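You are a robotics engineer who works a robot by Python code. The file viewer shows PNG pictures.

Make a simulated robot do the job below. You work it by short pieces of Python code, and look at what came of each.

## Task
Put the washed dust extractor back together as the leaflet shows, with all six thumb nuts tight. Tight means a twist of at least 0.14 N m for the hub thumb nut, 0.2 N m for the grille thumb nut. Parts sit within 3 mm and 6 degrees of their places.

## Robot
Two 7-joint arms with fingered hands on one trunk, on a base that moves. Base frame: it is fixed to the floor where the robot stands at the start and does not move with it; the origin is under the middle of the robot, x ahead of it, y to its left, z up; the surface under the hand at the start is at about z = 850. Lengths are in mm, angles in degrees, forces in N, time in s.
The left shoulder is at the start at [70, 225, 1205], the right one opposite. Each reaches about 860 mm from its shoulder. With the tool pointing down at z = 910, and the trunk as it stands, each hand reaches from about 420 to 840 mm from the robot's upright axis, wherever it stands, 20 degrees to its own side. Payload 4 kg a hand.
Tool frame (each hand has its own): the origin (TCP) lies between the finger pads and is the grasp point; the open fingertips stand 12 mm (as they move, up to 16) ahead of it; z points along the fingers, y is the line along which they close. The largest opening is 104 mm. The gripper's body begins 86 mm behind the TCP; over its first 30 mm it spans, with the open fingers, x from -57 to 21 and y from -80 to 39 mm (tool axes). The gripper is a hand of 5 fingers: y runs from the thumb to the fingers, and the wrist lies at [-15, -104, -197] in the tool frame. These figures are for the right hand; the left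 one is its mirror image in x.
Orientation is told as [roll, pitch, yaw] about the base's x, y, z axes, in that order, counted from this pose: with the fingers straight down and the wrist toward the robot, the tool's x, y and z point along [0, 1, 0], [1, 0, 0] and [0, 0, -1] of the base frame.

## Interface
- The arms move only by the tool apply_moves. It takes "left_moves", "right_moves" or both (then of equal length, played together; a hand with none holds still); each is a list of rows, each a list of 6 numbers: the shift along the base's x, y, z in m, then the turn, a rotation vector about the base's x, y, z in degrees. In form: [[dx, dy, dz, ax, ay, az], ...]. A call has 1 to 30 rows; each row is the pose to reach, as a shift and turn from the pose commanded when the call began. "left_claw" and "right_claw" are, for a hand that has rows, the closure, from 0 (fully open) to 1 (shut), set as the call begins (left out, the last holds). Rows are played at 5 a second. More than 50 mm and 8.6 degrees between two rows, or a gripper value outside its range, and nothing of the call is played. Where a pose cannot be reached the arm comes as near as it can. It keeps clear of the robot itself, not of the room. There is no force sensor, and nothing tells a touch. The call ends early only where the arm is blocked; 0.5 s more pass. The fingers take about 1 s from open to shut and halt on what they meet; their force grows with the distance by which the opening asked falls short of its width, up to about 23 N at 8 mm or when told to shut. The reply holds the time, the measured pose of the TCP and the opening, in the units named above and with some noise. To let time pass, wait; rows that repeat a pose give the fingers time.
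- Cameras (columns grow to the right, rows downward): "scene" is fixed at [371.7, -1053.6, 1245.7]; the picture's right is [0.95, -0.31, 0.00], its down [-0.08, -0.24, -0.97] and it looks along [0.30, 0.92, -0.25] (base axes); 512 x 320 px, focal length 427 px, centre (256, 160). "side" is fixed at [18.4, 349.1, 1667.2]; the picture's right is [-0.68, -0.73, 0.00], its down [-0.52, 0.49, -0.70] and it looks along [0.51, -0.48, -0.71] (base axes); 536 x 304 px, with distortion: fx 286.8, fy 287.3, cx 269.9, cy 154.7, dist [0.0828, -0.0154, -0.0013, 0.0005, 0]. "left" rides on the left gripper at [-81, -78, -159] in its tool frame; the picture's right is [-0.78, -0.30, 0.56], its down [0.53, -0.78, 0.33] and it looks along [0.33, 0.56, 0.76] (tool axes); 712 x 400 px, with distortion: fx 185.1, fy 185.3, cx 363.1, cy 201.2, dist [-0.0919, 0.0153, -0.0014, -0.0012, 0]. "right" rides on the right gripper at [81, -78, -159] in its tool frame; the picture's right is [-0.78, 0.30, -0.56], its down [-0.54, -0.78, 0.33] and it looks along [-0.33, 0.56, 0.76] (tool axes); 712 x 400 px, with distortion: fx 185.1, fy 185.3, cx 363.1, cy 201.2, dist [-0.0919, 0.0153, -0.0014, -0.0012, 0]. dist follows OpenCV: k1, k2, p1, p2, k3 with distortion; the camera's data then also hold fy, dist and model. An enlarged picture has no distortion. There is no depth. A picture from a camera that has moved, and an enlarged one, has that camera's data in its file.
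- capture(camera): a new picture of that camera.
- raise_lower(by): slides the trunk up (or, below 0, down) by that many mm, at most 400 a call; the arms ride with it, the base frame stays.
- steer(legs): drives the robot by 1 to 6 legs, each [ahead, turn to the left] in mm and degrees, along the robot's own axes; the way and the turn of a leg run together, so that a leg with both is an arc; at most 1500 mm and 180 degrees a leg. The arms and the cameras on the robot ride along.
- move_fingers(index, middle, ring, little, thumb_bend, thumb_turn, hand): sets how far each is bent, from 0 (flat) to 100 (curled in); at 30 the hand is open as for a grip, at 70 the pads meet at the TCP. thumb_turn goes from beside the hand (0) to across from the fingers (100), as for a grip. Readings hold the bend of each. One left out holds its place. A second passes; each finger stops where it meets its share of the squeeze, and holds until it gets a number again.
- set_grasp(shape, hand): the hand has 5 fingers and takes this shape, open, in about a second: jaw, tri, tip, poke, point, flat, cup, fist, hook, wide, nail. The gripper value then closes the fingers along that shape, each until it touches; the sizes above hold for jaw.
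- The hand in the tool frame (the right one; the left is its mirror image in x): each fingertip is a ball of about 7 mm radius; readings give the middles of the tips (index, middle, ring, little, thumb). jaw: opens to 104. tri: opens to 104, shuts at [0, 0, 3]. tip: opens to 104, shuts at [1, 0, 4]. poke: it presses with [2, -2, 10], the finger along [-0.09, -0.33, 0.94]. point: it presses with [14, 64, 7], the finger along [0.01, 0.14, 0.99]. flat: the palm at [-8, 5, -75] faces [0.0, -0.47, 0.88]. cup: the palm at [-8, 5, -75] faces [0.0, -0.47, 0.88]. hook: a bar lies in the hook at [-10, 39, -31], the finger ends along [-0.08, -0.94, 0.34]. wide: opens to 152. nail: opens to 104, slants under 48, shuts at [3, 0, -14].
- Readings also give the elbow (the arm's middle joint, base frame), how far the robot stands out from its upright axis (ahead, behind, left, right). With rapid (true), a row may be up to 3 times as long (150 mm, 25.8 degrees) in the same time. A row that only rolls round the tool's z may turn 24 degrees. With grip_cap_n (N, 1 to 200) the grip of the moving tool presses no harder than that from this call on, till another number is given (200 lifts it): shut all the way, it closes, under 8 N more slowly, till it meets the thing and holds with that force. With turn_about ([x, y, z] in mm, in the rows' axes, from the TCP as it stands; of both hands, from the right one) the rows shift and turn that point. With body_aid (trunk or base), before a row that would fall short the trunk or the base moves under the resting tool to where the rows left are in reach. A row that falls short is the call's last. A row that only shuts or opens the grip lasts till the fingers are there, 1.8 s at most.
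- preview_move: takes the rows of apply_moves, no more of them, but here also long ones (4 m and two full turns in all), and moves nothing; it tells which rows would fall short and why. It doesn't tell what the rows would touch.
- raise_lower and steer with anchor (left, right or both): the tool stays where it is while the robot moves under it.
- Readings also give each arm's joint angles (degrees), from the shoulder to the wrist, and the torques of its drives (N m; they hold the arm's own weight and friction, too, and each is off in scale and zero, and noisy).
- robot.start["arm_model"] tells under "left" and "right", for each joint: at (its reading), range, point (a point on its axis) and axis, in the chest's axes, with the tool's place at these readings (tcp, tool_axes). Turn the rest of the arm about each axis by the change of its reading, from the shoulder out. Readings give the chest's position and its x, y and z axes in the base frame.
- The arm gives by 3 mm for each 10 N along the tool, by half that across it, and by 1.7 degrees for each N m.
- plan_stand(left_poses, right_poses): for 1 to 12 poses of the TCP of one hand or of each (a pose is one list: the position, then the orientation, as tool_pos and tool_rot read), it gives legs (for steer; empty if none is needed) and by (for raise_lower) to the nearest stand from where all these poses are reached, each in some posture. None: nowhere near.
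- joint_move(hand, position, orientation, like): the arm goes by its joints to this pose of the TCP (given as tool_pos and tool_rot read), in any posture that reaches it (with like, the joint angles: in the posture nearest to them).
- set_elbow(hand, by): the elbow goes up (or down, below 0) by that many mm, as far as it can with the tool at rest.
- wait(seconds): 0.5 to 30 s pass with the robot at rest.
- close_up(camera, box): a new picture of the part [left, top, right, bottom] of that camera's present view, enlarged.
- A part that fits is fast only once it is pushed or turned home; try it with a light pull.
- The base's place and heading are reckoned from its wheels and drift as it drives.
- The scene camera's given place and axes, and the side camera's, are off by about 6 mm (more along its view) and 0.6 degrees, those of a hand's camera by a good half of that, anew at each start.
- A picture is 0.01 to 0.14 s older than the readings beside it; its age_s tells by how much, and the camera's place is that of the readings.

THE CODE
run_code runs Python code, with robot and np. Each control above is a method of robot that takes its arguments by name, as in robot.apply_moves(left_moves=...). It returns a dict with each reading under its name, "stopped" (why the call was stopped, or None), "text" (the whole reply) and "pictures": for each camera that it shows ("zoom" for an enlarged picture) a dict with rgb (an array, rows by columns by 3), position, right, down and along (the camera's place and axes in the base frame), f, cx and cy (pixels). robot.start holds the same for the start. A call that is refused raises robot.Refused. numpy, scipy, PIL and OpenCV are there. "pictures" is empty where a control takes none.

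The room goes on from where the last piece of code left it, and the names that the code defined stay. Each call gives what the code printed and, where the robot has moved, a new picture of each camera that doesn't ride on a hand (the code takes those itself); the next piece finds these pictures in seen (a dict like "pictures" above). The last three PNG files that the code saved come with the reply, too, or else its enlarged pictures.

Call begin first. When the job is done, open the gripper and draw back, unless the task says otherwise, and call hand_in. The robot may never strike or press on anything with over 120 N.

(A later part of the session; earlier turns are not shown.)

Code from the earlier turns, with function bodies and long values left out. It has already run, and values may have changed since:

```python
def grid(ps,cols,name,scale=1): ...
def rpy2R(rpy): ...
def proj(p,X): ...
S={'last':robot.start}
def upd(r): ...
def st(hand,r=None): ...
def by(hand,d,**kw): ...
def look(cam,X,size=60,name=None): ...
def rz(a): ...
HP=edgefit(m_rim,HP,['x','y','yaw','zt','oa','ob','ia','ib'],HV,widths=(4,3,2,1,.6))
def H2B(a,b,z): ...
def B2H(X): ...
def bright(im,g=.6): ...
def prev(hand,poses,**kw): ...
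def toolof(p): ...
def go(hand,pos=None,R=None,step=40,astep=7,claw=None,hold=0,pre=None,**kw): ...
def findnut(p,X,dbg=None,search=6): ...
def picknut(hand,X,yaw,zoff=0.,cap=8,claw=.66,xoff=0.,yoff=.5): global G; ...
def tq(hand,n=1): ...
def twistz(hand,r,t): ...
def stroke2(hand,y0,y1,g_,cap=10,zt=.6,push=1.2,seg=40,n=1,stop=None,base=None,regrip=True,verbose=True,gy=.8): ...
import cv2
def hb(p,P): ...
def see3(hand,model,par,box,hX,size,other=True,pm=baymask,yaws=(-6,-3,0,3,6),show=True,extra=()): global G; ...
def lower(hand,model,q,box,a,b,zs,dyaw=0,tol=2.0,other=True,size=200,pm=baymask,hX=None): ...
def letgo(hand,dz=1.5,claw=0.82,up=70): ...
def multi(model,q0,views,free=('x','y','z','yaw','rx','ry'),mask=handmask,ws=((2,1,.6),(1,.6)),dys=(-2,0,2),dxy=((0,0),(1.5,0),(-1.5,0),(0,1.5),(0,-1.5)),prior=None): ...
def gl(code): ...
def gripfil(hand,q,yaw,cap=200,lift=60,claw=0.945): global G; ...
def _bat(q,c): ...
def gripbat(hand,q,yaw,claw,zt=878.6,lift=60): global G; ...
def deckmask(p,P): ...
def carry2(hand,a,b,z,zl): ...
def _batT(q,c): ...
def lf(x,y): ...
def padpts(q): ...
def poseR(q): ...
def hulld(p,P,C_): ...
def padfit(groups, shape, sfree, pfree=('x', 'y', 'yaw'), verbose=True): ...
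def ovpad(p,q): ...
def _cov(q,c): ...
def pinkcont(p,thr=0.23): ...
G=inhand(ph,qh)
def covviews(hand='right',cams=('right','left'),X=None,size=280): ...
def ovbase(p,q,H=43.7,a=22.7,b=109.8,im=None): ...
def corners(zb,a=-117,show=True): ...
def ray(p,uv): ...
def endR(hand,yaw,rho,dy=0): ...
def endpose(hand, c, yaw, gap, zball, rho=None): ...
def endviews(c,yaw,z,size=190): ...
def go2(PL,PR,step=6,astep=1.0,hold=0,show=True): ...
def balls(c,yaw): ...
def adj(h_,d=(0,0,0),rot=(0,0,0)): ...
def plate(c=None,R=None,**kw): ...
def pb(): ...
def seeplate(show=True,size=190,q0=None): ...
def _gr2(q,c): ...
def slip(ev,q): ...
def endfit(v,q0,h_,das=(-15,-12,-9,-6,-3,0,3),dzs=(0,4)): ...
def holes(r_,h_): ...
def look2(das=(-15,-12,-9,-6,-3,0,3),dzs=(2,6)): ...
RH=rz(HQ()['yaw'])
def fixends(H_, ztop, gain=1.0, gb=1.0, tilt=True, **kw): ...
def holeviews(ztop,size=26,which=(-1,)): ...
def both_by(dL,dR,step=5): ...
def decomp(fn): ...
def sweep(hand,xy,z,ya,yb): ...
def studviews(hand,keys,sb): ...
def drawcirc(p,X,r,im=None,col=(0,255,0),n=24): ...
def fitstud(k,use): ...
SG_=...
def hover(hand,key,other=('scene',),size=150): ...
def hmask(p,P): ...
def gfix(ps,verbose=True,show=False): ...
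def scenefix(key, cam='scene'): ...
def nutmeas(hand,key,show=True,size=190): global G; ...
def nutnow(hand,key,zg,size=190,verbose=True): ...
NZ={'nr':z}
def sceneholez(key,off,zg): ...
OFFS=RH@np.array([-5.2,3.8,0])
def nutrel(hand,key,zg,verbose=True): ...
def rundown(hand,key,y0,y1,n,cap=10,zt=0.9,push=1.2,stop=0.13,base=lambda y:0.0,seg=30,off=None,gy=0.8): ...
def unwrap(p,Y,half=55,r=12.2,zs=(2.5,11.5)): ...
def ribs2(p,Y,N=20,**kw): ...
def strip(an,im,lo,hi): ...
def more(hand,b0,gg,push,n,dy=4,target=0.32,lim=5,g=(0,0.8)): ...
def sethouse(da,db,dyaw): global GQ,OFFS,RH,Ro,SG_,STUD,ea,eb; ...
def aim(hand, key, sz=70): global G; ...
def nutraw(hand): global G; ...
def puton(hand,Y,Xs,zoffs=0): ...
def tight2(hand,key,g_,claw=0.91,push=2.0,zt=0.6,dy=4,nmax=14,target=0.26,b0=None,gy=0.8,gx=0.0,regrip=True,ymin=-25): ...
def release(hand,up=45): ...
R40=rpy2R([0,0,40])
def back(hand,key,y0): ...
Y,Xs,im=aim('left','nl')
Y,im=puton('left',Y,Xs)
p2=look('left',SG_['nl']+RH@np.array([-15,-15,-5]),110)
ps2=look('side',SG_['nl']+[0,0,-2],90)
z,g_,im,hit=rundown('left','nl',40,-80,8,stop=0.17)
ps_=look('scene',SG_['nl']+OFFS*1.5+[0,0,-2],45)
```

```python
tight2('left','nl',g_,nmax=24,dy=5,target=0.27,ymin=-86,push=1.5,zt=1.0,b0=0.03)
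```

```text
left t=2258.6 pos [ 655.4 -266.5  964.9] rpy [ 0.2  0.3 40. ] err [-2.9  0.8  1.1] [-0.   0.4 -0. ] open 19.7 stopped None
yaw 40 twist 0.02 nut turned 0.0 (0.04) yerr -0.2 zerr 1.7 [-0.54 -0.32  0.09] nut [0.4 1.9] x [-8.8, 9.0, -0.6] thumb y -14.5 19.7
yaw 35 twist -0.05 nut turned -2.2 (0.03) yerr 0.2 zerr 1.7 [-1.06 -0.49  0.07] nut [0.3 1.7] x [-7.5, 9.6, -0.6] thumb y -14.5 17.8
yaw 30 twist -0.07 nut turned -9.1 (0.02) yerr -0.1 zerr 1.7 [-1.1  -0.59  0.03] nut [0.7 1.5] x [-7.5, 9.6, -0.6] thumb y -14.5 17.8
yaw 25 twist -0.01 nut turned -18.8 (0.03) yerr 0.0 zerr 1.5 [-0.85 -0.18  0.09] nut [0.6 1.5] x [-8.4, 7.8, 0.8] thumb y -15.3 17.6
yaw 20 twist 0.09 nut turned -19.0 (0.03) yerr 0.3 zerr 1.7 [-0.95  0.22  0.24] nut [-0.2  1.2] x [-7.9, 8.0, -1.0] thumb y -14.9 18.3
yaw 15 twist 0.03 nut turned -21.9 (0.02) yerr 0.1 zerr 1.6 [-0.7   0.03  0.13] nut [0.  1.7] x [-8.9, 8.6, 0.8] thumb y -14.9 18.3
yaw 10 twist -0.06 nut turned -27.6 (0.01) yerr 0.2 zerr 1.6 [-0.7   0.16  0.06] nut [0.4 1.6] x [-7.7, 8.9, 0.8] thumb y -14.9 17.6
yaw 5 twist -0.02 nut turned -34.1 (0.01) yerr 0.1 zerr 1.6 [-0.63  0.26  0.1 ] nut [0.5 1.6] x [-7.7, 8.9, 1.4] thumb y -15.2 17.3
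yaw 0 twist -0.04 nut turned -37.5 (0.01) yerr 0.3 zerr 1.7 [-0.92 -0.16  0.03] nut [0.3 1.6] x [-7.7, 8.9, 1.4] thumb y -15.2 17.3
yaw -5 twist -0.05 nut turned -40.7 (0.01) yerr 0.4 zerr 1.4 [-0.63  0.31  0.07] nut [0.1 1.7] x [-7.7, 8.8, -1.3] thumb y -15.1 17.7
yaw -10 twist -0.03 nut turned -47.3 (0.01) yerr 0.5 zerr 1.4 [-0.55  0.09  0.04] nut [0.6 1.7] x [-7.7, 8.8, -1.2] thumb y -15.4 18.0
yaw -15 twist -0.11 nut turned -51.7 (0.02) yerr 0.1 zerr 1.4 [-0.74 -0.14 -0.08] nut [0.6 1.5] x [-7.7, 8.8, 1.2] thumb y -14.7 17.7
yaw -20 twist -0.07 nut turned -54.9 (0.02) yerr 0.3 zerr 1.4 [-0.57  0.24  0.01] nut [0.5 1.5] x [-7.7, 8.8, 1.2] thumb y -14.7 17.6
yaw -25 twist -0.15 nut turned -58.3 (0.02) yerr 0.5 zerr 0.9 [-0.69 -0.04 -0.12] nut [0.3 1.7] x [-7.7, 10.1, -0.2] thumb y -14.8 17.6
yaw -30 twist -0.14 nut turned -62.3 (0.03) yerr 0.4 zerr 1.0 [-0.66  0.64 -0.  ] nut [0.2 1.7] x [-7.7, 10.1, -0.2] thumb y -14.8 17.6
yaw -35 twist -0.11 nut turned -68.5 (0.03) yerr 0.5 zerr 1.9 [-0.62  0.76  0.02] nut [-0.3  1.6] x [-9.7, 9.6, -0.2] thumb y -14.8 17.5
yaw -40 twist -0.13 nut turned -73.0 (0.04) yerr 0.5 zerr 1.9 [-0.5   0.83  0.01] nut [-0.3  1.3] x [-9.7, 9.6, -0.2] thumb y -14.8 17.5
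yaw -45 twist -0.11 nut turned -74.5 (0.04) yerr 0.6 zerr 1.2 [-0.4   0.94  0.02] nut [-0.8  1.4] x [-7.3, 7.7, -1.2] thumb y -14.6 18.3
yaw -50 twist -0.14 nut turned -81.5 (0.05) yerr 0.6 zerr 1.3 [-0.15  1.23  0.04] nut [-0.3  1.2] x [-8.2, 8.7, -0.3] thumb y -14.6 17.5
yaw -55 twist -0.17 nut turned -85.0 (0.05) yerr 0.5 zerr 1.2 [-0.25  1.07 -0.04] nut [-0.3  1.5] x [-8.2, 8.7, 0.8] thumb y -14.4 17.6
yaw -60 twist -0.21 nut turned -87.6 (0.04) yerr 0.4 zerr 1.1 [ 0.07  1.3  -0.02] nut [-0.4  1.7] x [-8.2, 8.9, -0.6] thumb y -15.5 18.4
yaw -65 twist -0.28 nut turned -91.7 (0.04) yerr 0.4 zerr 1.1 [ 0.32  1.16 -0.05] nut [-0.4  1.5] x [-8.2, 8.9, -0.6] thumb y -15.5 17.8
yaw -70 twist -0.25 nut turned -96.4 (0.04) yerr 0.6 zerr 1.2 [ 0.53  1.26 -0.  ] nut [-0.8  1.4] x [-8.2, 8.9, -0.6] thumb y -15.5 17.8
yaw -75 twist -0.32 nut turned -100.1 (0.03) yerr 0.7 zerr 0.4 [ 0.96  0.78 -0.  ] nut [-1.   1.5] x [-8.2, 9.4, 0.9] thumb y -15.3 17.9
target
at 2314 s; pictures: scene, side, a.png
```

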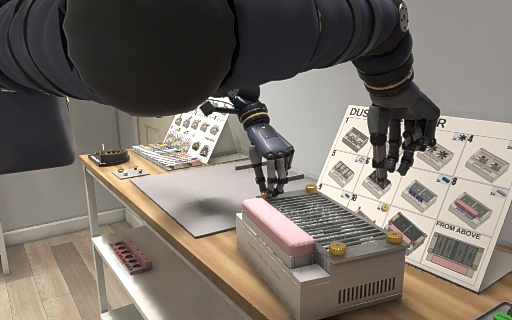

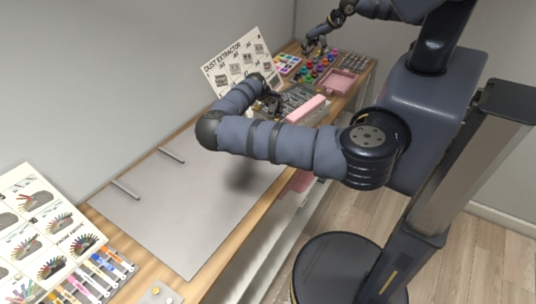

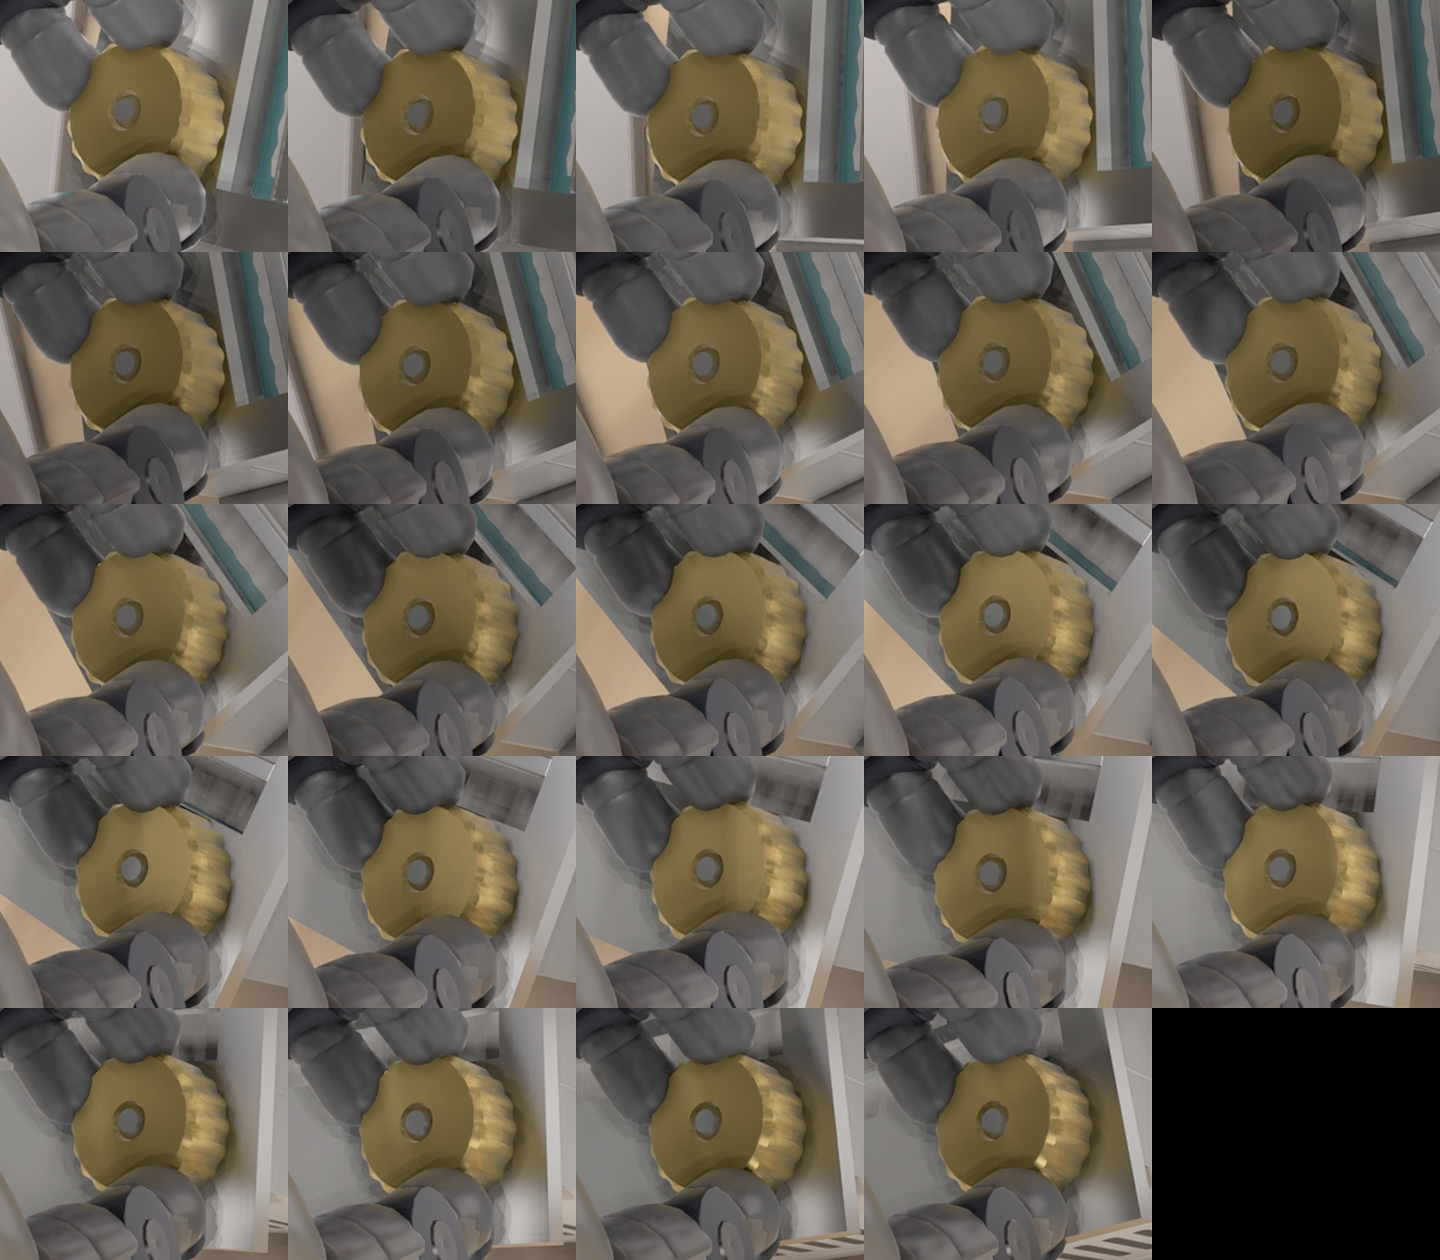

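```python
release('left',up=75)
go('left',[640,-50,1060],[0,0,-30],step=30); go('left',[600,300,1080],[0,0,10]); st('left')
def recheck(key,y0,zn=963.8,target=0.27,nmax=9):
    hand='right'; R=rpy2R([0,0,y0]); A=np.array([SG_[key][0],SG_[key][1],zn])
    go(hand,A+[0,0,70],R,claw=0.66,grip_cap_n=200,step=30)
    go(hand,A+[0,0,24],R,step=15,hold=2)
    p=look(hand,A,70); Y,sc,k=findnut(p,A,search=7); T,Rt=toolof(p); print(key,'nut',B2H(Y).round(2),round(float(sc),2),k)
    assert sc>1.0
    SG_[key]=np.array([Y[0],Y[1],963.6]); NZ[key]=zn
    d=Y-R@np.array([0,0.8,1.5])-T
    by(hand,[d[0],d[1],-8],step=8); by(hand,[0,0,d[2]+8],step=5,hold=2,check=False); st(hand)
    g,sc,im,p,Y=nutrel(hand,key,zn)
    assert sc>1.0 and np.linalg.norm(g[:2])<4
    b=twistz(hand,S['last'],tq(hand,6)); print('unloaded %.2f'%b)
    tight2(hand,key,g,nmax=nmax,dy=4,target=target,push=1.5,zt=0.9,b0=0.0)
recheck('nr',40)
```

```text
unloaded twist reading 0.06
left t=2320.0 pos [ 656.8 -264.9 1040.5] rpy [  0.3  -0.1 -72. ] err [-1.9  1.1  0.2] [-0.  -0.3  0. ] open 34.6 stopped None
left t=2324.5 pos [ 597.2  300.4 1082.1] rpy [ 0.2  0.  10.1] err [-2.8  0.4  2.1] [0.2 0.  0.1] open 34.6 stopped None
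nr nut [ -52.03 -136.98  963.8 ] 1.31 0.99
right t=2329.6 pos [ 672.2 -539.9  966. ] rpy [ 0.2 -0.1 40.2] err [ 0.4 -1.   0.1] [0.2 0.1 0.2] open 36.3 stopped None
  nut [ -51.65 -136.84  963.8 ] sc 1.34 k 0.99 in hand [0.15 0.05 1.34] TCPz 965.14
unloaded 0.05
right t=2335.4 pos [ 672.  -541.2  965.7] rpy [ 0.1 -0.3 40.2] err [ 0.9 -2.   1.8] [ 0.3 -0.2  0.2] open 16.4 stopped None
yaw 40 twist -0.01 nut turned 0.0 (0.03) yerr 0.2 zerr 1.8 [0.07 0.52 0.06] nut [-0.1  1.4] x [9.1, -9.1, 0.0] thumb y -16.2 16.4
yaw 36 twist -0.05 nut turned -0.5 (0.03) yerr 0.3 zerr 1.3 [-0.29  0.64  0.04] nut [-0.9  1.5] x [7.5, -9.1, -1.0] thumb y -15.4 16.1
yaw 32 twist -0.08 nut turned -0.3 (0.02) yerr 0.6 zerr 1.4 [-0.21  0.57  0.08] nut [-0.3  1.6] x [9.6, -10.2, -1.0] thumb y -15.4 15.7
yaw 28 twist -0.14 nut turned 0.1 (0.02) yerr 0.5 zerr 1.6 [0.06 0.55 0.18] nut [0.1 1.9] x [9.6, -9.3, -2.1] thumb y -16.6 15.8
yaw 24 twist -0.21 nut turned -0.1 (0.02) yerr 0.9 zerr 1.5 [0.1  0.59 0.26] nut [0.  1.9] x [8.5, -9.9, -0.3] thumb y -15.6 15.7
yaw 20 twist -0.25 nut turned -0.4 (0.02) yerr 0.4 zerr 1.7 [0.2  0.78 0.34] nut [1.3 1.8] x [10.7, -9.9, -0.3] thumb y -15.6 15.1
yaw 16 twist -0.25 nut turned -0.3 (0.03) yerr 0.7 zerr 1.9 [0.15 0.89 0.36] nut [1.4 2.1] x [10.4, -8.5, -0.3] thumb y -15.6 15.0
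yaw 12 twist -0.15 nut turned -2.1 (0.03) yerr 0.2 zerr 0.2 [-0.53  0.23  0.15] nut [-1.9  1.3] x [9.3, -10.3, 6.9] thumb y -15.2 15.1
off centre
at 2353 s; pictures: scene, side, a.png
```

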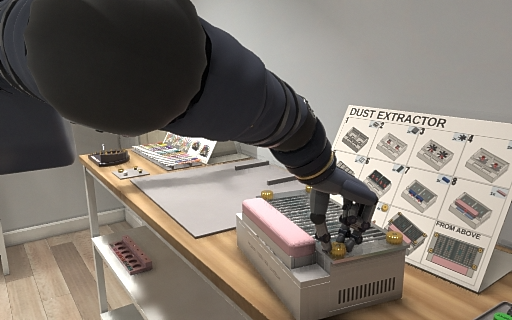

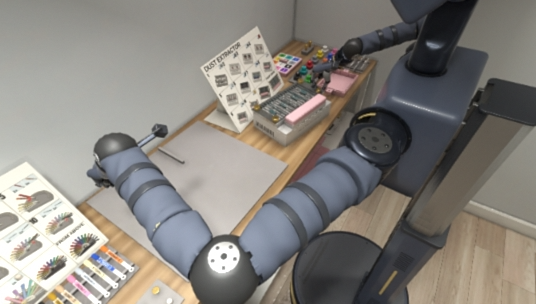

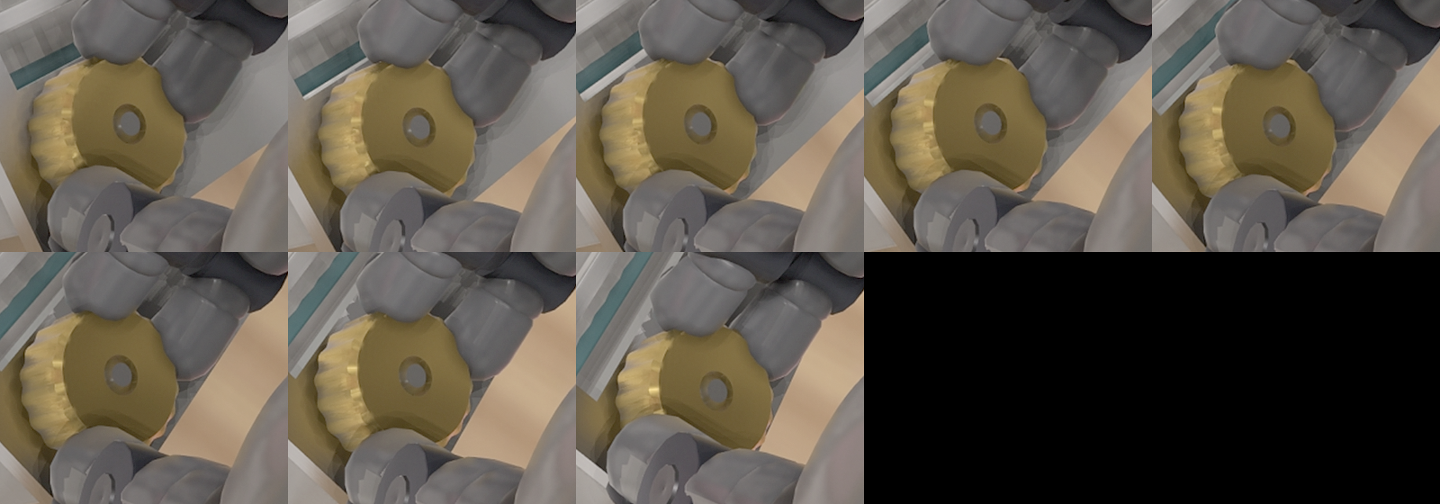

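```python
release('right',up=75)
recheck('nl',60,target=0.225,nmax=8)
release('right',up=75)
```

```text
unloaded twist reading 0.03
right t=2359.4 pos [ 671.5 -539.4 1040.3] rpy [ 0.1  0.  15.3] err [ 0.5 -0.5 -0.1] [0.1 0.  0.3] open 33.7 stopped None
nl nut [-53.62 137.78 963.8 ] 1.32 1
right t=2365.1 pos [ 658.7 -267.   965.8] rpy [ 0.2 -0.3 60.1] err [ 1.6 -0.8  0.7] [0.4 0.  0.1] open 36.0 stopped None
  nut [-51.87 137.95 963.8 ] sc 1.16 k 1.00 in hand [0.51 0.96 1.47] TCPz 965.27
unloaded 0.04
right t=2370.3 pos [ 657.3 -267.8  963. ] rpy [ 0.1 -0.4 60.1] err [ 0.6 -2.  -0. ] [ 0.4 -0.1  0.1] open 18.4 stopped None
yaw 60 twist 0.01 nut turned 0.0 (0.03) yerr 0.1 zerr 0.1 [-0.38  0.99  0.06] nut [-0.9  3. ] x [8.5, -8.5, -0.3] thumb y -14.6 18.4
yaw 56 twist -0.06 nut turned 0.2 (0.03) yerr 0.6 zerr -0.2 [-0.46  0.87  0.12] nut [-1.3  2.7] x [8.5, -7.9, -0.3] thumb y -15.1 18.4
yaw 52 twist -0.09 nut turned -0.5 (0.04) yerr 0.4 zerr 1.8 [-0.74  1.02  0.16] nut [-0.5  2.3] x [8.5, -8.5, -1.8] thumb y -15.3 17.5
yaw 48 twist -0.17 nut turned -1.1 (0.04) yerr 0.8 zerr 1.9 [-0.59  0.96  0.25] nut [-0.4  2.4] x [8.5, -8.6, -0.5] thumb y -16.3 17.1
yaw 44 twist -0.21 nut turned -1.5 (0.04) yerr 0.7 zerr 1.8 [-0.64  0.88  0.29] nut [-0.4  2.5] x [9.2, -8.6, -2.2] thumb y -15.3 16.9
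yaw 40 twist -0.29 nut turned -4.8 (0.04) yerr 0.8 zerr 1.4 [-0.6   0.89  0.38] nut [0.1 2.5] x [9.2, -8.6, -0.2] thumb y -15.7 16.9
target
unloaded twist reading 0.04
right t=2388.7 pos [ 657.2 -267.6 1039.9] rpy [ 0.4 -0.1 43.2] err [ 0.7 -2.   0.4] [0.4 0.2 0.2] open 34.7 stopped None
at 2389 s; pictures: scene, side, a.png
```

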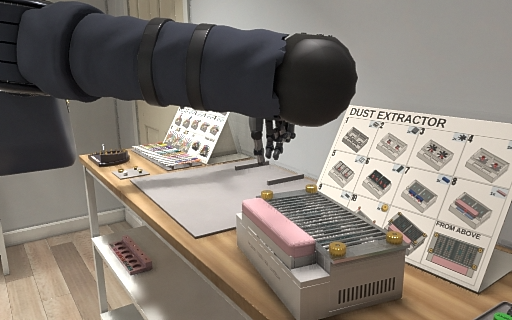

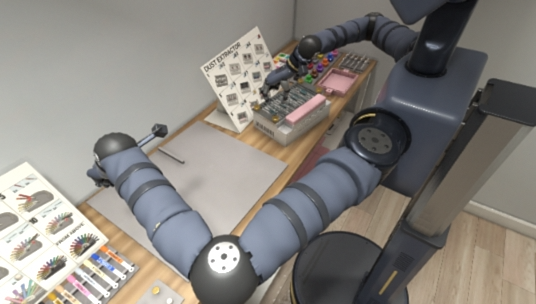

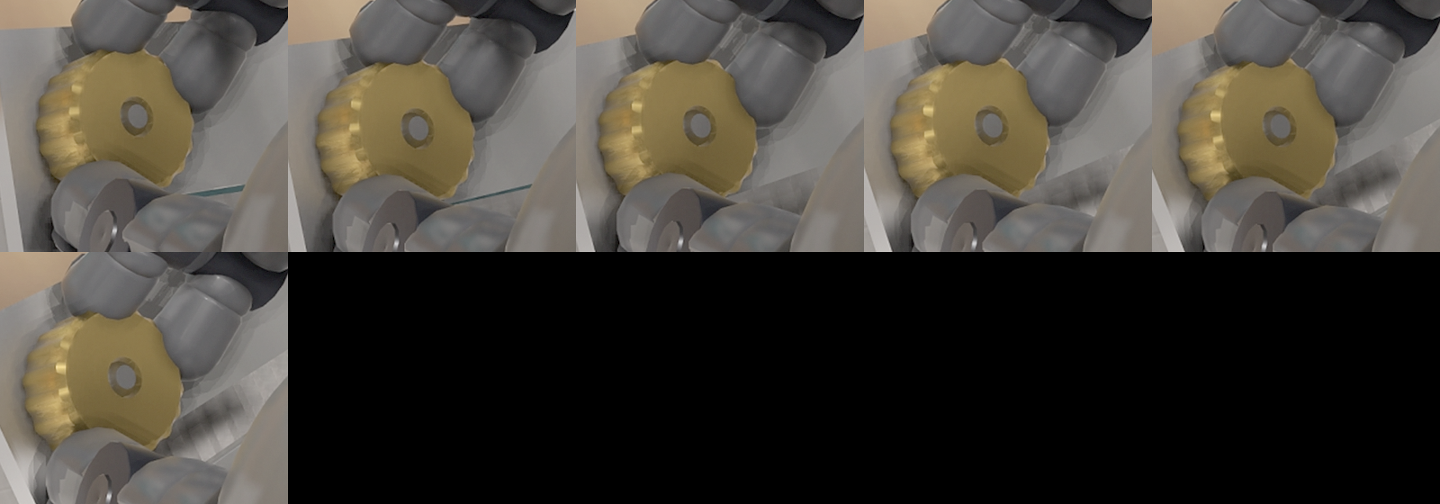

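```python
recheck('fl',60,target=0.225,nmax=8)
release('right',up=75)
```

```text
fl nut [ 50.56 137.55 963.8 ] 1.57 0.99
right t=2394.3 pos [ 762.1 -262.   965.7] rpy [-0.1 -0.1 60.4] err [ 1.6 -2.  -1.2] [ 0.  -0.1  0.4] open 36.5 stopped None
  nut [ 50.89 137.38 963.8 ] sc 1.44 k 0.99 in hand [0.42 1.09 1.62] TCPz 965.42
unloaded 0.05
right t=2399.2 pos [ 760.2 -262.8  964.9] rpy [-0.1 -0.1 60.3] err [-0.1 -3.2  0.2] [ 0.  -0.1  0.3] open 17.9 stopped None
yaw 60 twist 0.04 nut turned 0.0 (0.02) yerr 0.3 zerr 0.1 [0.03 1.4  0.08] nut [-0.3  2.1] x [7.6, -7.8, -0.2] thumb y -15.9 17.9
yaw 56 twist -0.01 nut turned -0.6 (0.02) yerr 0.4 zerr 0.6 [-0.1   1.48  0.12] nut [-1.1  2. ] x [7.6, -9.4, -1.9] thumb y -16.5 17.2
yaw 52 twist -0.11 nut turned -1.5 (0.02) yerr 0.5 zerr 0.6 [-0.29  1.25  0.18] nut [-1.2  2.2] x [7.6, -9.4, -1.5] thumb y -15.4 17.4
yaw 48 twist -0.17 nut turned -5.3 (0.03) yerr 0.8 zerr 0.5 [-0.18  1.16  0.25] nut [-0.6  2.1] x [7.6, -9.4, -1.6] thumb y -15.8 16.9
yaw 44 twist -0.22 nut turned -8.9 (0.03) yerr 0.7 zerr 0.6 [-0.26  1.21  0.32] nut [-0.5  2.2] x [7.6, -8.8, -1.3] thumb y -16.6 16.8
yaw 40 twist -0.22 nut turned -12.1 (0.03) yerr 0.7 zerr -0.5 [-0.38  1.23  0.32] nut [0.2 2.1] x [8.7, -10.6, -1.3] thumb y -16.6 16.7
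yaw 36 twist -0.26 nut turned -15.6 (0.02) yerr 0.9 zerr -0.5 [-0.46  1.17  0.36] nut [0.2 2.2] x [8.7, -10.0, -0.2] thumb y -16.1 16.6
target
unloaded twist reading 0.02
right t=2420.7 pos [ 760.5 -259.7 1040.6] rpy [ 0.  -0.2 39.2] err [ 0.4 -0.3 -0.6] [ 0.1 -0.2  0.2] open 33.2 stopped None
at 2421 s; pictures: scene, side, a.png
```

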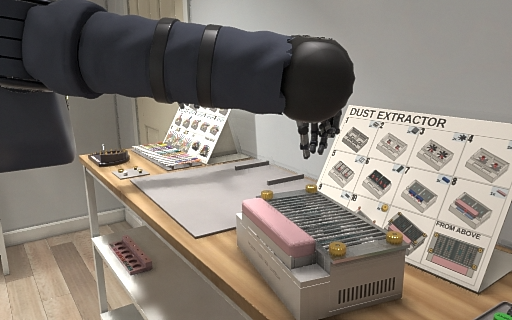

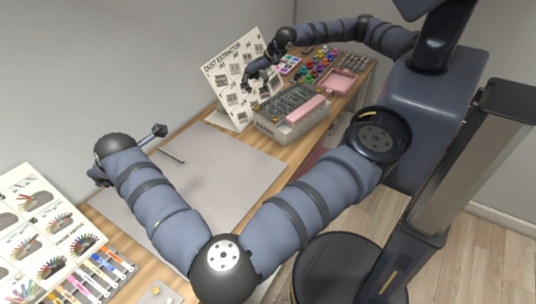

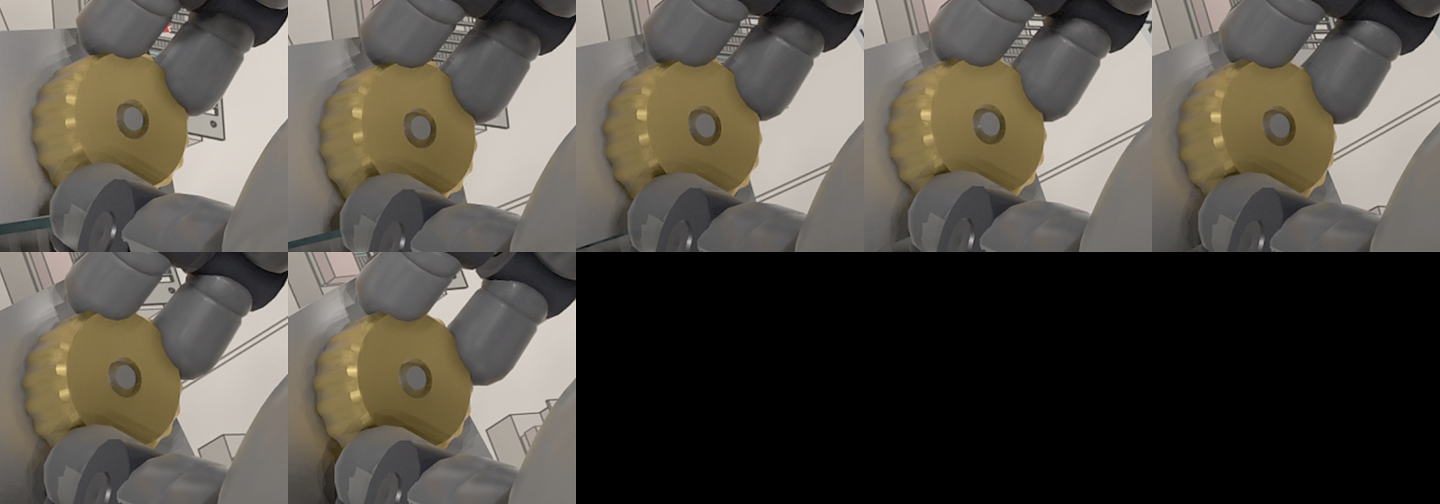

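```python
recheck('fl',60,target=0.262,nmax=9)
release('right',up=75)
recheck('fr',40,target=0.235,nmax=8)
release('right',up=75)
```

```text
fl nut [ 51.05 138.07 963.8 ] 1.52 1
right t=2425.2 pos [ 762.1 -259.9  963.9] rpy [ 0.   0.2 60.3] err [ 1.2 -0.4 -1.7] [-0.2  0.1  0.3] open 34.0 stopped None
  nut [ 49.85 138.23 963.8 ] sc 1.42 k 0.99 in hand [ 0.9  -0.18 -0.54] TCPz 963.26
unloaded 0.04
right t=2431.2 pos [ 760.3 -260.2  967.4] rpy [-0.   0.1 60.3] err [ 0.7 -0.3  1.9] [-0.1  0.   0.3] open 14.2 stopped None
yaw 60 twist 0.04 nut turned 0.0 (0.02) yerr 0.3 zerr 1.8 [-0.12  0.22 -0.04] nut [-0.4  0.9] x [8.5, -9.2, 0.3] thumb y -15.5 14.2
yaw 56 twist 0.03 nut turned 0.8 (0.01) yerr 0.0 zerr 1.8 [-0.24  0.05 -0.06] nut [-0.7  1.1] x [8.5, -9.2, -0.5] thumb y -15.5 14.2
yaw 52 twist -0.06 nut turned 1.4 (0.02) yerr 0.3 zerr 1.0 [-0.24  0.08  0.02] nut [-1.   1.4] x [8.5, -9.2, -0.6] thumb y -15.8 14.2
yaw 48 twist -0.08 nut turned 0.8 (0.02) yerr 0.7 zerr 1.9 [-0.14  0.3   0.09] nut [-0.5  1.5] x [10.5, -9.2, -1.3] thumb y -15.7 14.4
yaw 44 twist -0.25 nut turned -1.2 (0.03) yerr 0.9 zerr 0.4 [-0.42  0.3   0.2 ] nut [-1.2  1.4] x [10.5, -9.2, -0.3] thumb y -16.0 13.9
yaw 40 twist -0.19 nut turned -4.8 (0.03) yerr 0.5 zerr 0.5 [-0.72  0.17  0.12] nut [-1.1  1.1] x [10.5, -9.2, -0.3] thumb y -16.0 13.8
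yaw 36 twist -0.26 nut turned -9.5 (0.03) yerr 0.8 zerr 1.5 [-0.95 -0.09  0.14] nut [-1.5  1.4] x [9.7, -9.2, -0.3] thumb y -16.0 14.0
yaw 32 twist -0.27 nut turned -12.5 (0.02) yerr 0.7 zerr 1.5 [-1.03 -0.25  0.13] nut [-1.4  1.4] x [9.7, -8.7, -0.3] thumb y -16.0 14.5
target
unloaded twist reading 0.04
right t=2454.7 pos [ 761.1 -261.2 1042.4] rpy [ 0.2 -0.1 35. ] err [ 1.8 -1.5  0.4] [0.2 0.  0. ] open 33.3 stopped None
fr nut [  51.66 -136.34  963.8 ] 1.48 0.99
right t=2460.4 pos [ 776.2 -535.   967.3] rpy [ 0.1 -0.2 40. ] err [ 1.1 -2.   0.9] [ 0.2 -0.1  0. ] open 35.5 stopped None
  nut [  52.48 -136.86  963.8 ] sc 1.43 k 1.00 in hand [-0.07  1.11  2.77] TCPz 966.57
unloaded 0.03
right t=2465.8 pos [ 776.4 -536.5  963.5] rpy [ 0.2 -0.2 40. ] err [ 1.  -3.6  0.5] [ 0.3 -0.   0. ] open 16.1 stopped None
yaw 40 twist 0.04 nut turned 0.0 (0.01) yerr -0.0 zerr 0.5 [0.39 1.07 0.1 ] nut [0.2 2. ] x [10.7, -8.6, -0.3] thumb y -16.1 16.1
yaw 36 twist -0.04 nut turned 2.0 (0.01) yerr 0.6 zerr 0.4 [0.17 1.26 0.14] nut [-0.2  2.2] x [9.2, -7.8, -0.9] thumb y -16.4 16.5
yaw 32 twist -0.09 nut turned 1.2 (0.01) yerr 0.4 zerr 0.4 [0.21 1.21 0.2 ] nut [-0.3  2.3] x [9.2, -8.5, -1.8] thumb y -16.4 16.5
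yaw 28 twist -0.19 nut turned 0.7 (0.02) yerr 0.7 zerr 0.2 [0.15 1.26 0.29] nut [-0.3  2.4] x [9.2, -8.5, -0.4] thumb y -16.7 16.4
yaw 24 twist -0.26 nut turned -0.1 (0.02) yerr 0.6 zerr 0.8 [0.28 1.15 0.38] nut [0.6 2.4] x [9.4, -10.6, -2.1] thumb y -15.7 16.5
yaw 20 twist -0.29 nut turned -1.3 (0.02) yerr 1.1 zerr 0.8 [0.19 1.33 0.43] nut [1.1 2.2] x [9.4, -9.2, -1.1] thumb y -15.6 16.6
target
unloaded twist reading 0.04
right t=2484.4 pos [ 775.9 -534.2 1042.2] rpy [ 0.1 -0.2 23.1] err [ 0.7 -1.5  2.7] [ 0.2 -0.1  0.1] open 34.6 stopped None
at 2484 s; pictures: scene, side, a.png
```

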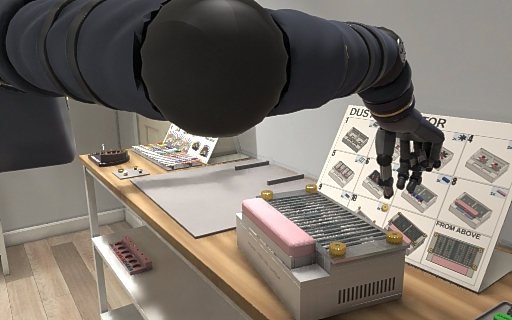

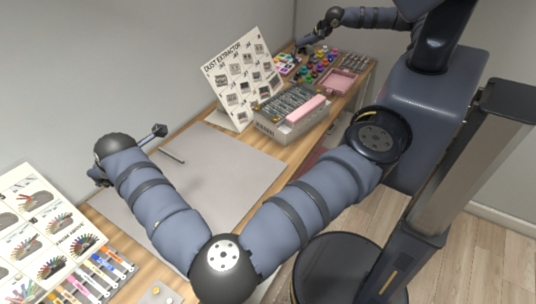

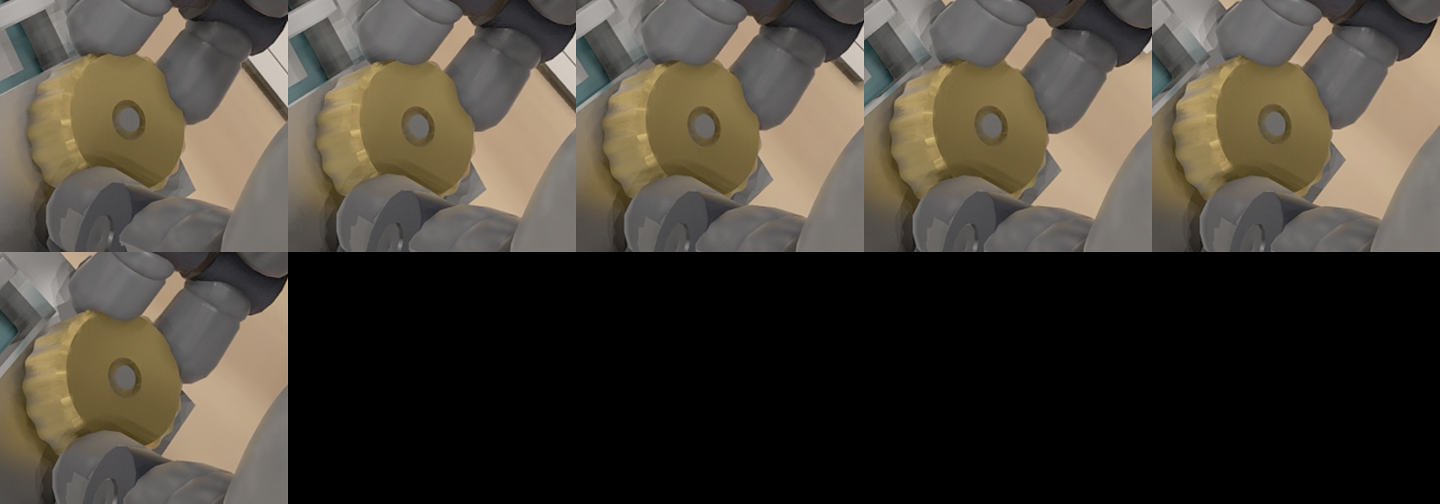

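```python
recheck('fl',45,target=0.262,nmax=8)
release('right',up=75)
```

```text
fl nut [ 51.68 137.88 963.8 ] 1.52 0.99
right t=2489.9 pos [ 761.3 -259.9  967.3] rpy [-0.1  0.  45.1] err [ 1.3 -1.1  1.2] [-0.1 -0.1  0.1] open 36.0 stopped None
  nut [ 51.92 137.63 963.8 ] sc 1.52 k 1.00 in hand [-1.26  1.04  2.73] TCPz 966.53
unloaded 0.06
right t=2495.7 pos [ 761.3 -262.   962.7] rpy [-0.1 -0.2 45. ] err [ 0.3 -2.5 -0. ] [ 0.1 -0.2 -0. ] open 15.8 stopped None
yaw 45 twist 0.04 nut turned 0.0 (0.01) yerr -0.0 zerr 1.8 [-0.16  0.5   0.01] nut [-0.5  1.8] x [8.9, -8.6, -0.1] thumb y -17.0 15.8
yaw 41 twist -0.03 nut turned 1.2 (0.01) yerr 0.4 zerr 2.0 [-0.39  0.5   0.06] nut [-0.7  1.8] x [8.9, -8.6, -1.3] thumb y -16.4 15.9
yaw 37 twist -0.08 nut turned 2.6 (0.01) yerr 0.5 zerr 2.0 [-0.66  0.43  0.07] nut [-0.5  1.6] x [8.9, -9.4, -2.2] thumb y -15.9 15.8
yaw 33 twist -0.08 nut turned 2.3 (0.01) yerr 0.4 zerr 0.9 [-0.37  0.52  0.13] nut [0.  1.7] x [8.1, -8.8, -0.5] thumb y -15.9 15.9
yaw 29 twist -0.17 nut turned 1.8 (0.02) yerr 0.5 zerr 0.9 [-0.46  0.96  0.29] nut [0.6 1.4] x [8.3, -8.8, -0.8] thumb y -16.7 15.8
yaw 25 twist -0.22 nut turned 1.2 (0.02) yerr 0.4 zerr 1.1 [-0.26  1.02  0.36] nut [1.9 2.2] x [8.9, -9.1, -1.2] thumb y -15.8 16.2
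yaw 21 twist -0.23 nut turned 0.7 (0.02) yerr 0.7 zerr 1.0 [-0.34  1.45  0.44] nut [2.4 1.8] x [9.3, -9.9, -0.6] thumb y -16.2 16.2
yaw 17 twist -0.24 nut turned -0.1 (0.02) yerr 0.4 zerr 1.4 [-0.51  1.26  0.42] nut [1.9 1.8] x [9.6, -9.8, -1.2] thumb y -16.0 14.5
yaw 13 twist -0.26 nut turned -0.9 (0.02) yerr 0.6 zerr 1.3 [-0.52  1.3   0.46] nut [1.4 1.8] x [8.6, -9.8, -1.7] thumb y -16.2 14.7
unloaded twist reading 0.03
right t=2521.4 pos [ 762.7 -260.6 1039.4] rpy [ 0.2 -0.1 16.3] err [ 1.9 -1.4  0.2] [ 0.2 -0.   0.3] open 35.2 stopped None
at 2521 s; pictures: scene, side, a.png
```

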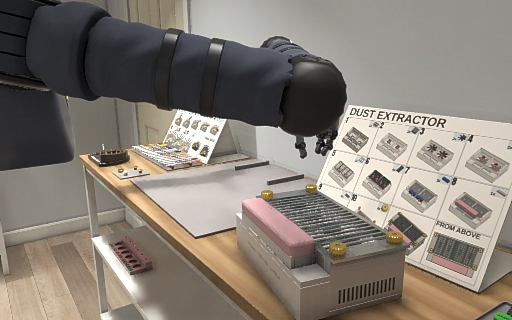

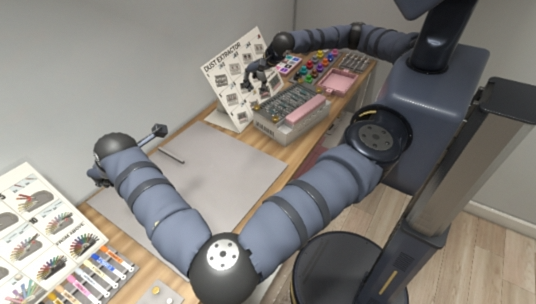

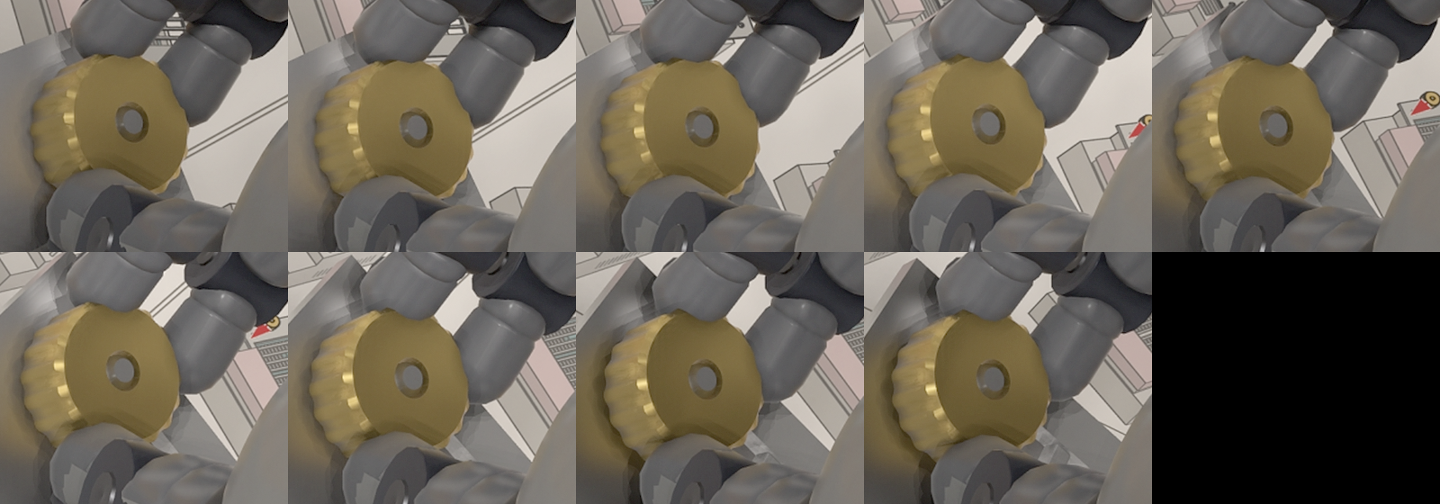

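```python
recheck('nl',55,target=0.255,nmax=7)
release('right',up=75)
```

```text
nl nut [-52.52 136.7  963.8 ] 1.38 1
right t=2526.4 pos [ 658.1 -266.1  966.7] rpy [ 0.3  0.  55.1] err [ 1.6 -1.2  0.7] [0.2 0.2 0.1] open 35.0 stopped None
  nut [-52.35 138.05 963.8 ] sc 1.19 k 1.00 in hand [-0.12  1.03  2.58] TCPz 966.38
unloaded 0.04
right t=2531.7 pos [ 657.  -267.5  963.1] rpy [ 0.3 -0.1 55.2] err [ 0.2 -2.8  0.2] [0.3 0.2 0.2] open 17.2 stopped None
yaw 55 twist -0.01 nut turned 0.0 (0.03) yerr 0.2 zerr 0.1 [-0.2   0.58  0.06] nut [-0.7  2.6] x [8.5, -9.5, -1.2] thumb y -15.4 17.2
yaw 51 twist -0.02 nut turned 0.1 (0.03) yerr 0.2 zerr 0.2 [-0.55  0.86  0.08] nut [-0.7  2.4] x [8.7, -9.5, -1.5] thumb y -15.5 17.0
yaw 47 twist -0.05 nut turned -0.1 (0.03) yerr 0.5 zerr -0.1 [-0.58  0.91  0.14] nut [-0.6  2.4] x [8.7, -9.5, -2.0] thumb y -15.1 16.6
yaw 43 twist -0.18 nut turned -0.6 (0.04) yerr 0.4 zerr 0.6 [-0.79  0.78  0.24] nut [-0.8  2.3] x [7.7, -8.2, -2.6] thumb y -15.3 18.1
yaw 39 twist -0.26 nut turned -1.1 (0.04) yerr 0.9 zerr 1.0 [-0.87  0.73  0.31] nut [-0.   2.1] x [7.7, -9.2, -2.6] thumb y -15.3 17.8
yaw 35 twist -0.30 nut turned -4.7 (0.04) yerr 0.8 zerr 1.0 [-0.63  0.91  0.4 ] nut [0.2 2.2] x [8.0, -9.2, -2.6] thumb y -15.3 17.1
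target
unloaded twist reading 0.03
right t=2550.1 pos [ 657.2 -266.5 1040.1] rpy [ 0.1 -0.3 38.2] err [ 0.6 -1.9  0.7] [ 0.3 -0.2  0.2] open 35.4 stopped None
at 2550 s; pictures: scene, side, a.png
```

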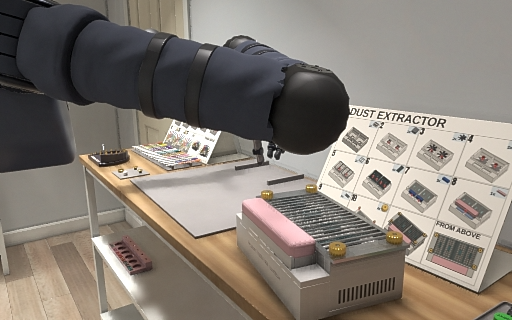

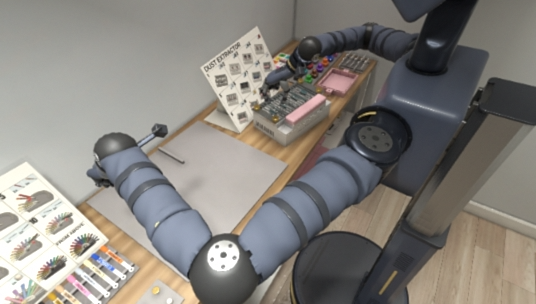

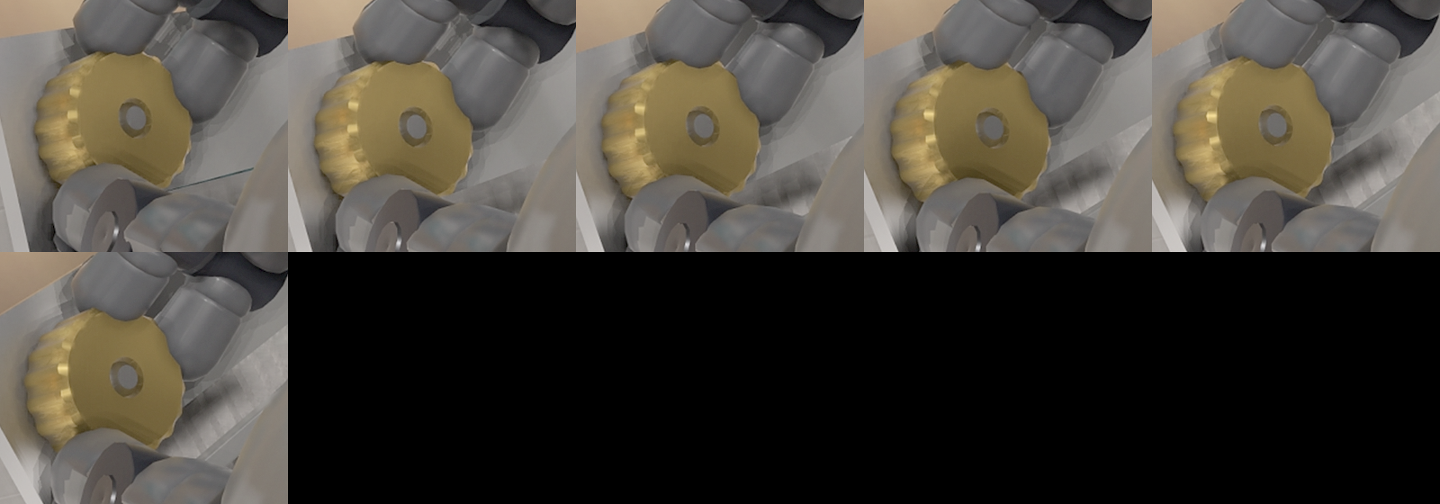

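```python
go('right',H2B(-60,-60,1050),[0,0,50],claw=0.3,step=30)
go('right',H2B(-115,-140,1025),[0,0,60],hold=2); st('right')
go('left',[560,50,1060],[0,0,-30],claw=0.3); go('left',H2B(-115,150,1025),[0,0,-55],hold=2); st('left')
vr=look('right',H2B(-100,-120,920.9),90); vl=look('left',H2B(-100,120,920.9),90)
vr2=look('right',H2B(-60,-40,930),330); vl2=look('left',H2B(-60,40,930),330)
grid([vl,vr,vl2,vr2],2,'a.png',1.25)
def topdown(p,a0,a1,b0,b1,z,s=10):
    A,B=np.meshgrid(np.arange(a1,a0,-1/s),np.arange(b1,b0,-1/s),indexing='ij')
    P=(np.stack([A,B,0*A],-1).reshape(-1,3)@rz(HP['yaw']).T)+[HP['x'],HP['y'],z]
    uv=np.asarray(proj(p,P))[:,:2].reshape(A.shape[0],A.shape[1],2).astype(np.float32)
    im=np.ascontiguousarray(bright(cv2.remap(p['rgb'],uv[...,0],uv[...,1],cv2.INTER_LINEAR)))
    for a in range(int(np.ceil(a0/5))*5,int(a1),5):
        y=int((a1-a)*s); cv2.line(im,(0,y),(12,y),(255,0,0),1); cv2.putText(im,str(a),(14,y+4),0,0.4,(255,0,0),1)
    for b in range(int(np.ceil(b0/5))*5,int(b1),5):
        x=int((b1-b)*s); cv2.line(im,(x,im.shape[0]-12),(x,im.shape[0]),(255,0,0),1); cv2.putText(im,str(b),(x-14,im.shape[0]-15),0,0.4,(255,0,0),1)
    return im
grid([topdown(vl,-132,-62,90,158,920.9),topdown(vr,-132,-62,-158,-90,920.9)],2,'b.png',1.2)
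```

```text
right t=2552.0 pos [ 662.3 -467.3 1051.4] rpy [-0.1 -0.3 50.4] err [ 1.6 -3.8  1.4] [ 0.2 -0.3  0.4] open 71.1 stopped None
Traceback (most recent call last):
  File "code289", line 1, in <module>
    go('right',H2B(-60,-60,1050),[0,0,50],claw=0.3,step=30)
    ~~^^^^^^^^^^^^^^^^^^^^^^^^^^^^^^^^^^^^^^^^^^^^^^^^^^^^^
  File "code48", line 12, in go
    return play(hand,interp(a,b,step,astep)+[b]*hold,claw,**kw)
  File "code28", line 14, in play
    st(hand); raise RuntimeError('off target: '+r['text'][:300]+' ... '+r['text'][-300:])
              ^^^^^^^^^^^^^^^^^^^^^^^^^^^^^^^^^^^^^^^^^^^^^^^^^^^^^^^^^^^^^^^^^^^^^^^^^^^
RuntimeError: off target: clock: 2552.0
left_tool_pos: [597.5, 299.5, 1084.0]
left_tool_rot: [0.2, 0.1, 10.1]
left_opening: 34.6
left_shape: tri
left_bend: [58.0, 57.0, 95.0, 96.0, 56.0, 100.0]
left_fingertips: [[-8.2, 23.4, 4.7], [8.2, 24.5, 4.3], [24.5, -7.3, -54.8], [36.2, -7.3, -61.8], [0.1, -24.0, 1.8]]
left_joint angle ...  about the tool's z of: [140.0, -190.0]
trunk travel left (down, up): [-756.0, 184.0]
robot x, y, heading: [163.5, -287.5, 12.9]
stands out: [613.0, 270.0, 606.0, 621.0]
chest position: [164.7, -287.2, 1258.9]
chest axes: [[0.9751, 0.2219, 0.0002], [-0.2219, 0.9751, 0.0003], [-0.0002, -0.0003, 1.0]]
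at 2552 s; pictures: scene, side
```

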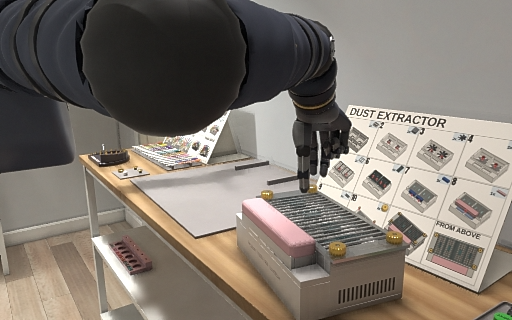

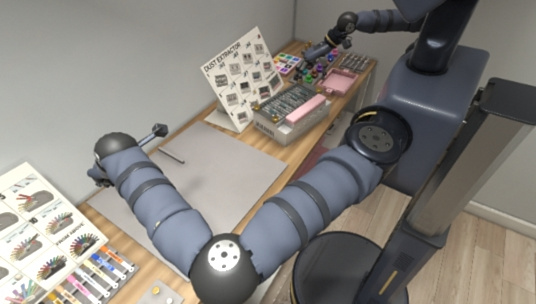

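```python
upd(robot.wait(seconds=0.5)); st('right')
r=prev('right',[(H2B(-90,-130,1020),rpy2R([0,0,55]))])
assert 'every row' in r['text']
go('right',H2B(-90,-130,1020),[0,0,55],hold=2,check=False); st('right')
go('left',[560,50,1060],[0,0,-30],claw=0.3,check=False); go('left',H2B(-100,140,1020),[0,0,-55],hold=2,check=False); st('left')
vr=look('right',H2B(-100,-120,920.9),90); vl=look('left',H2B(-100,120,920.9),90)
vr2=look('right',H2B(-60,-40,930),330); vl2=look('left',H2B(-60,40,930),330)
grid([vl,vr,vl2,vr2],2,'a.png',1.25)
def topdown(p,a0,a1,b0,b1,z,s=10):
    A,B=np.meshgrid(np.arange(a1,a0,-1/s),np.arange(b1,b0,-1/s),indexing='ij')
    P=(np.stack([A,B,0*A],-1).reshape(-1,3)@rz(HP['yaw']).T)+[HP['x'],HP['y'],z]
    uv=np.asarray(proj(p,P))[:,:2].reshape(A.shape[0],A.shape[1],2).astype(np.float32)
    im=np.ascontiguousarray(bright(cv2.remap(p['rgb'],uv[...,0],uv[...,1],cv2.INTER_LINEAR)))
    for a in range(int(np.ceil(a0/5))*5,int(a1),5):
        y=int((a1-a)*s); cv2.line(im,(0,y),(12,y),(255,0,0),1); cv2.putText(im,str(a),(14,y+4),0,0.4,(255,0,0),1)
    for b in range(int(np.ceil(b0/5))*5,int(b1),5):
        x=int((b1-b)*s); cv2.line(im,(x,im.shape[0]-12),(x,im.shape[0]),(255,0,0),1); cv2.putText(im,str(b),(x-14,im.shape[0]-15),0,0.4,(255,0,0),1)
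    return im
grid([topdown(vl,-132,-62,90,158,920.9),topdown(vr,-132,-62,-158,-90,920.9)],2,'b.png',1.2)
```

```text
right t=2552.5 pos [ 661.4 -467.4 1050.6] rpy [-0.1 -0.2 50.3] err [ 0.7 -3.9  0.6] [ 0.1 -0.2  0.3] open 71.1 stopped None
right every row is in reach
right fingertips at the last pose, as now bent (base frame): [[654.0, -497.0, 1016.0], [668.0, -506.0, 1016.0], [652.0, -557.0, 1075.0], [662.0, -564.0, 1082.0], [611.0, -573.0, 1017.0]]
right t=2553.7 pos [ 634.8 -538.6 1020.1] rpy [-0.  -0.2 55. ] err [ 0.6 -3.7  0.1] [ 0.2 -0.1 -0. ] open 71.1 stopped None
left t=2557.9 pos [ 607.8 -265.1 1019.5] rpy [  0.3   0.  -55.1] err [-3.   0.7 -0.5] [ 0.2 -0.2 -0.1] open 70.0 stopped None
at 2558 s; pictures: scene, side, a.png, b.png
```

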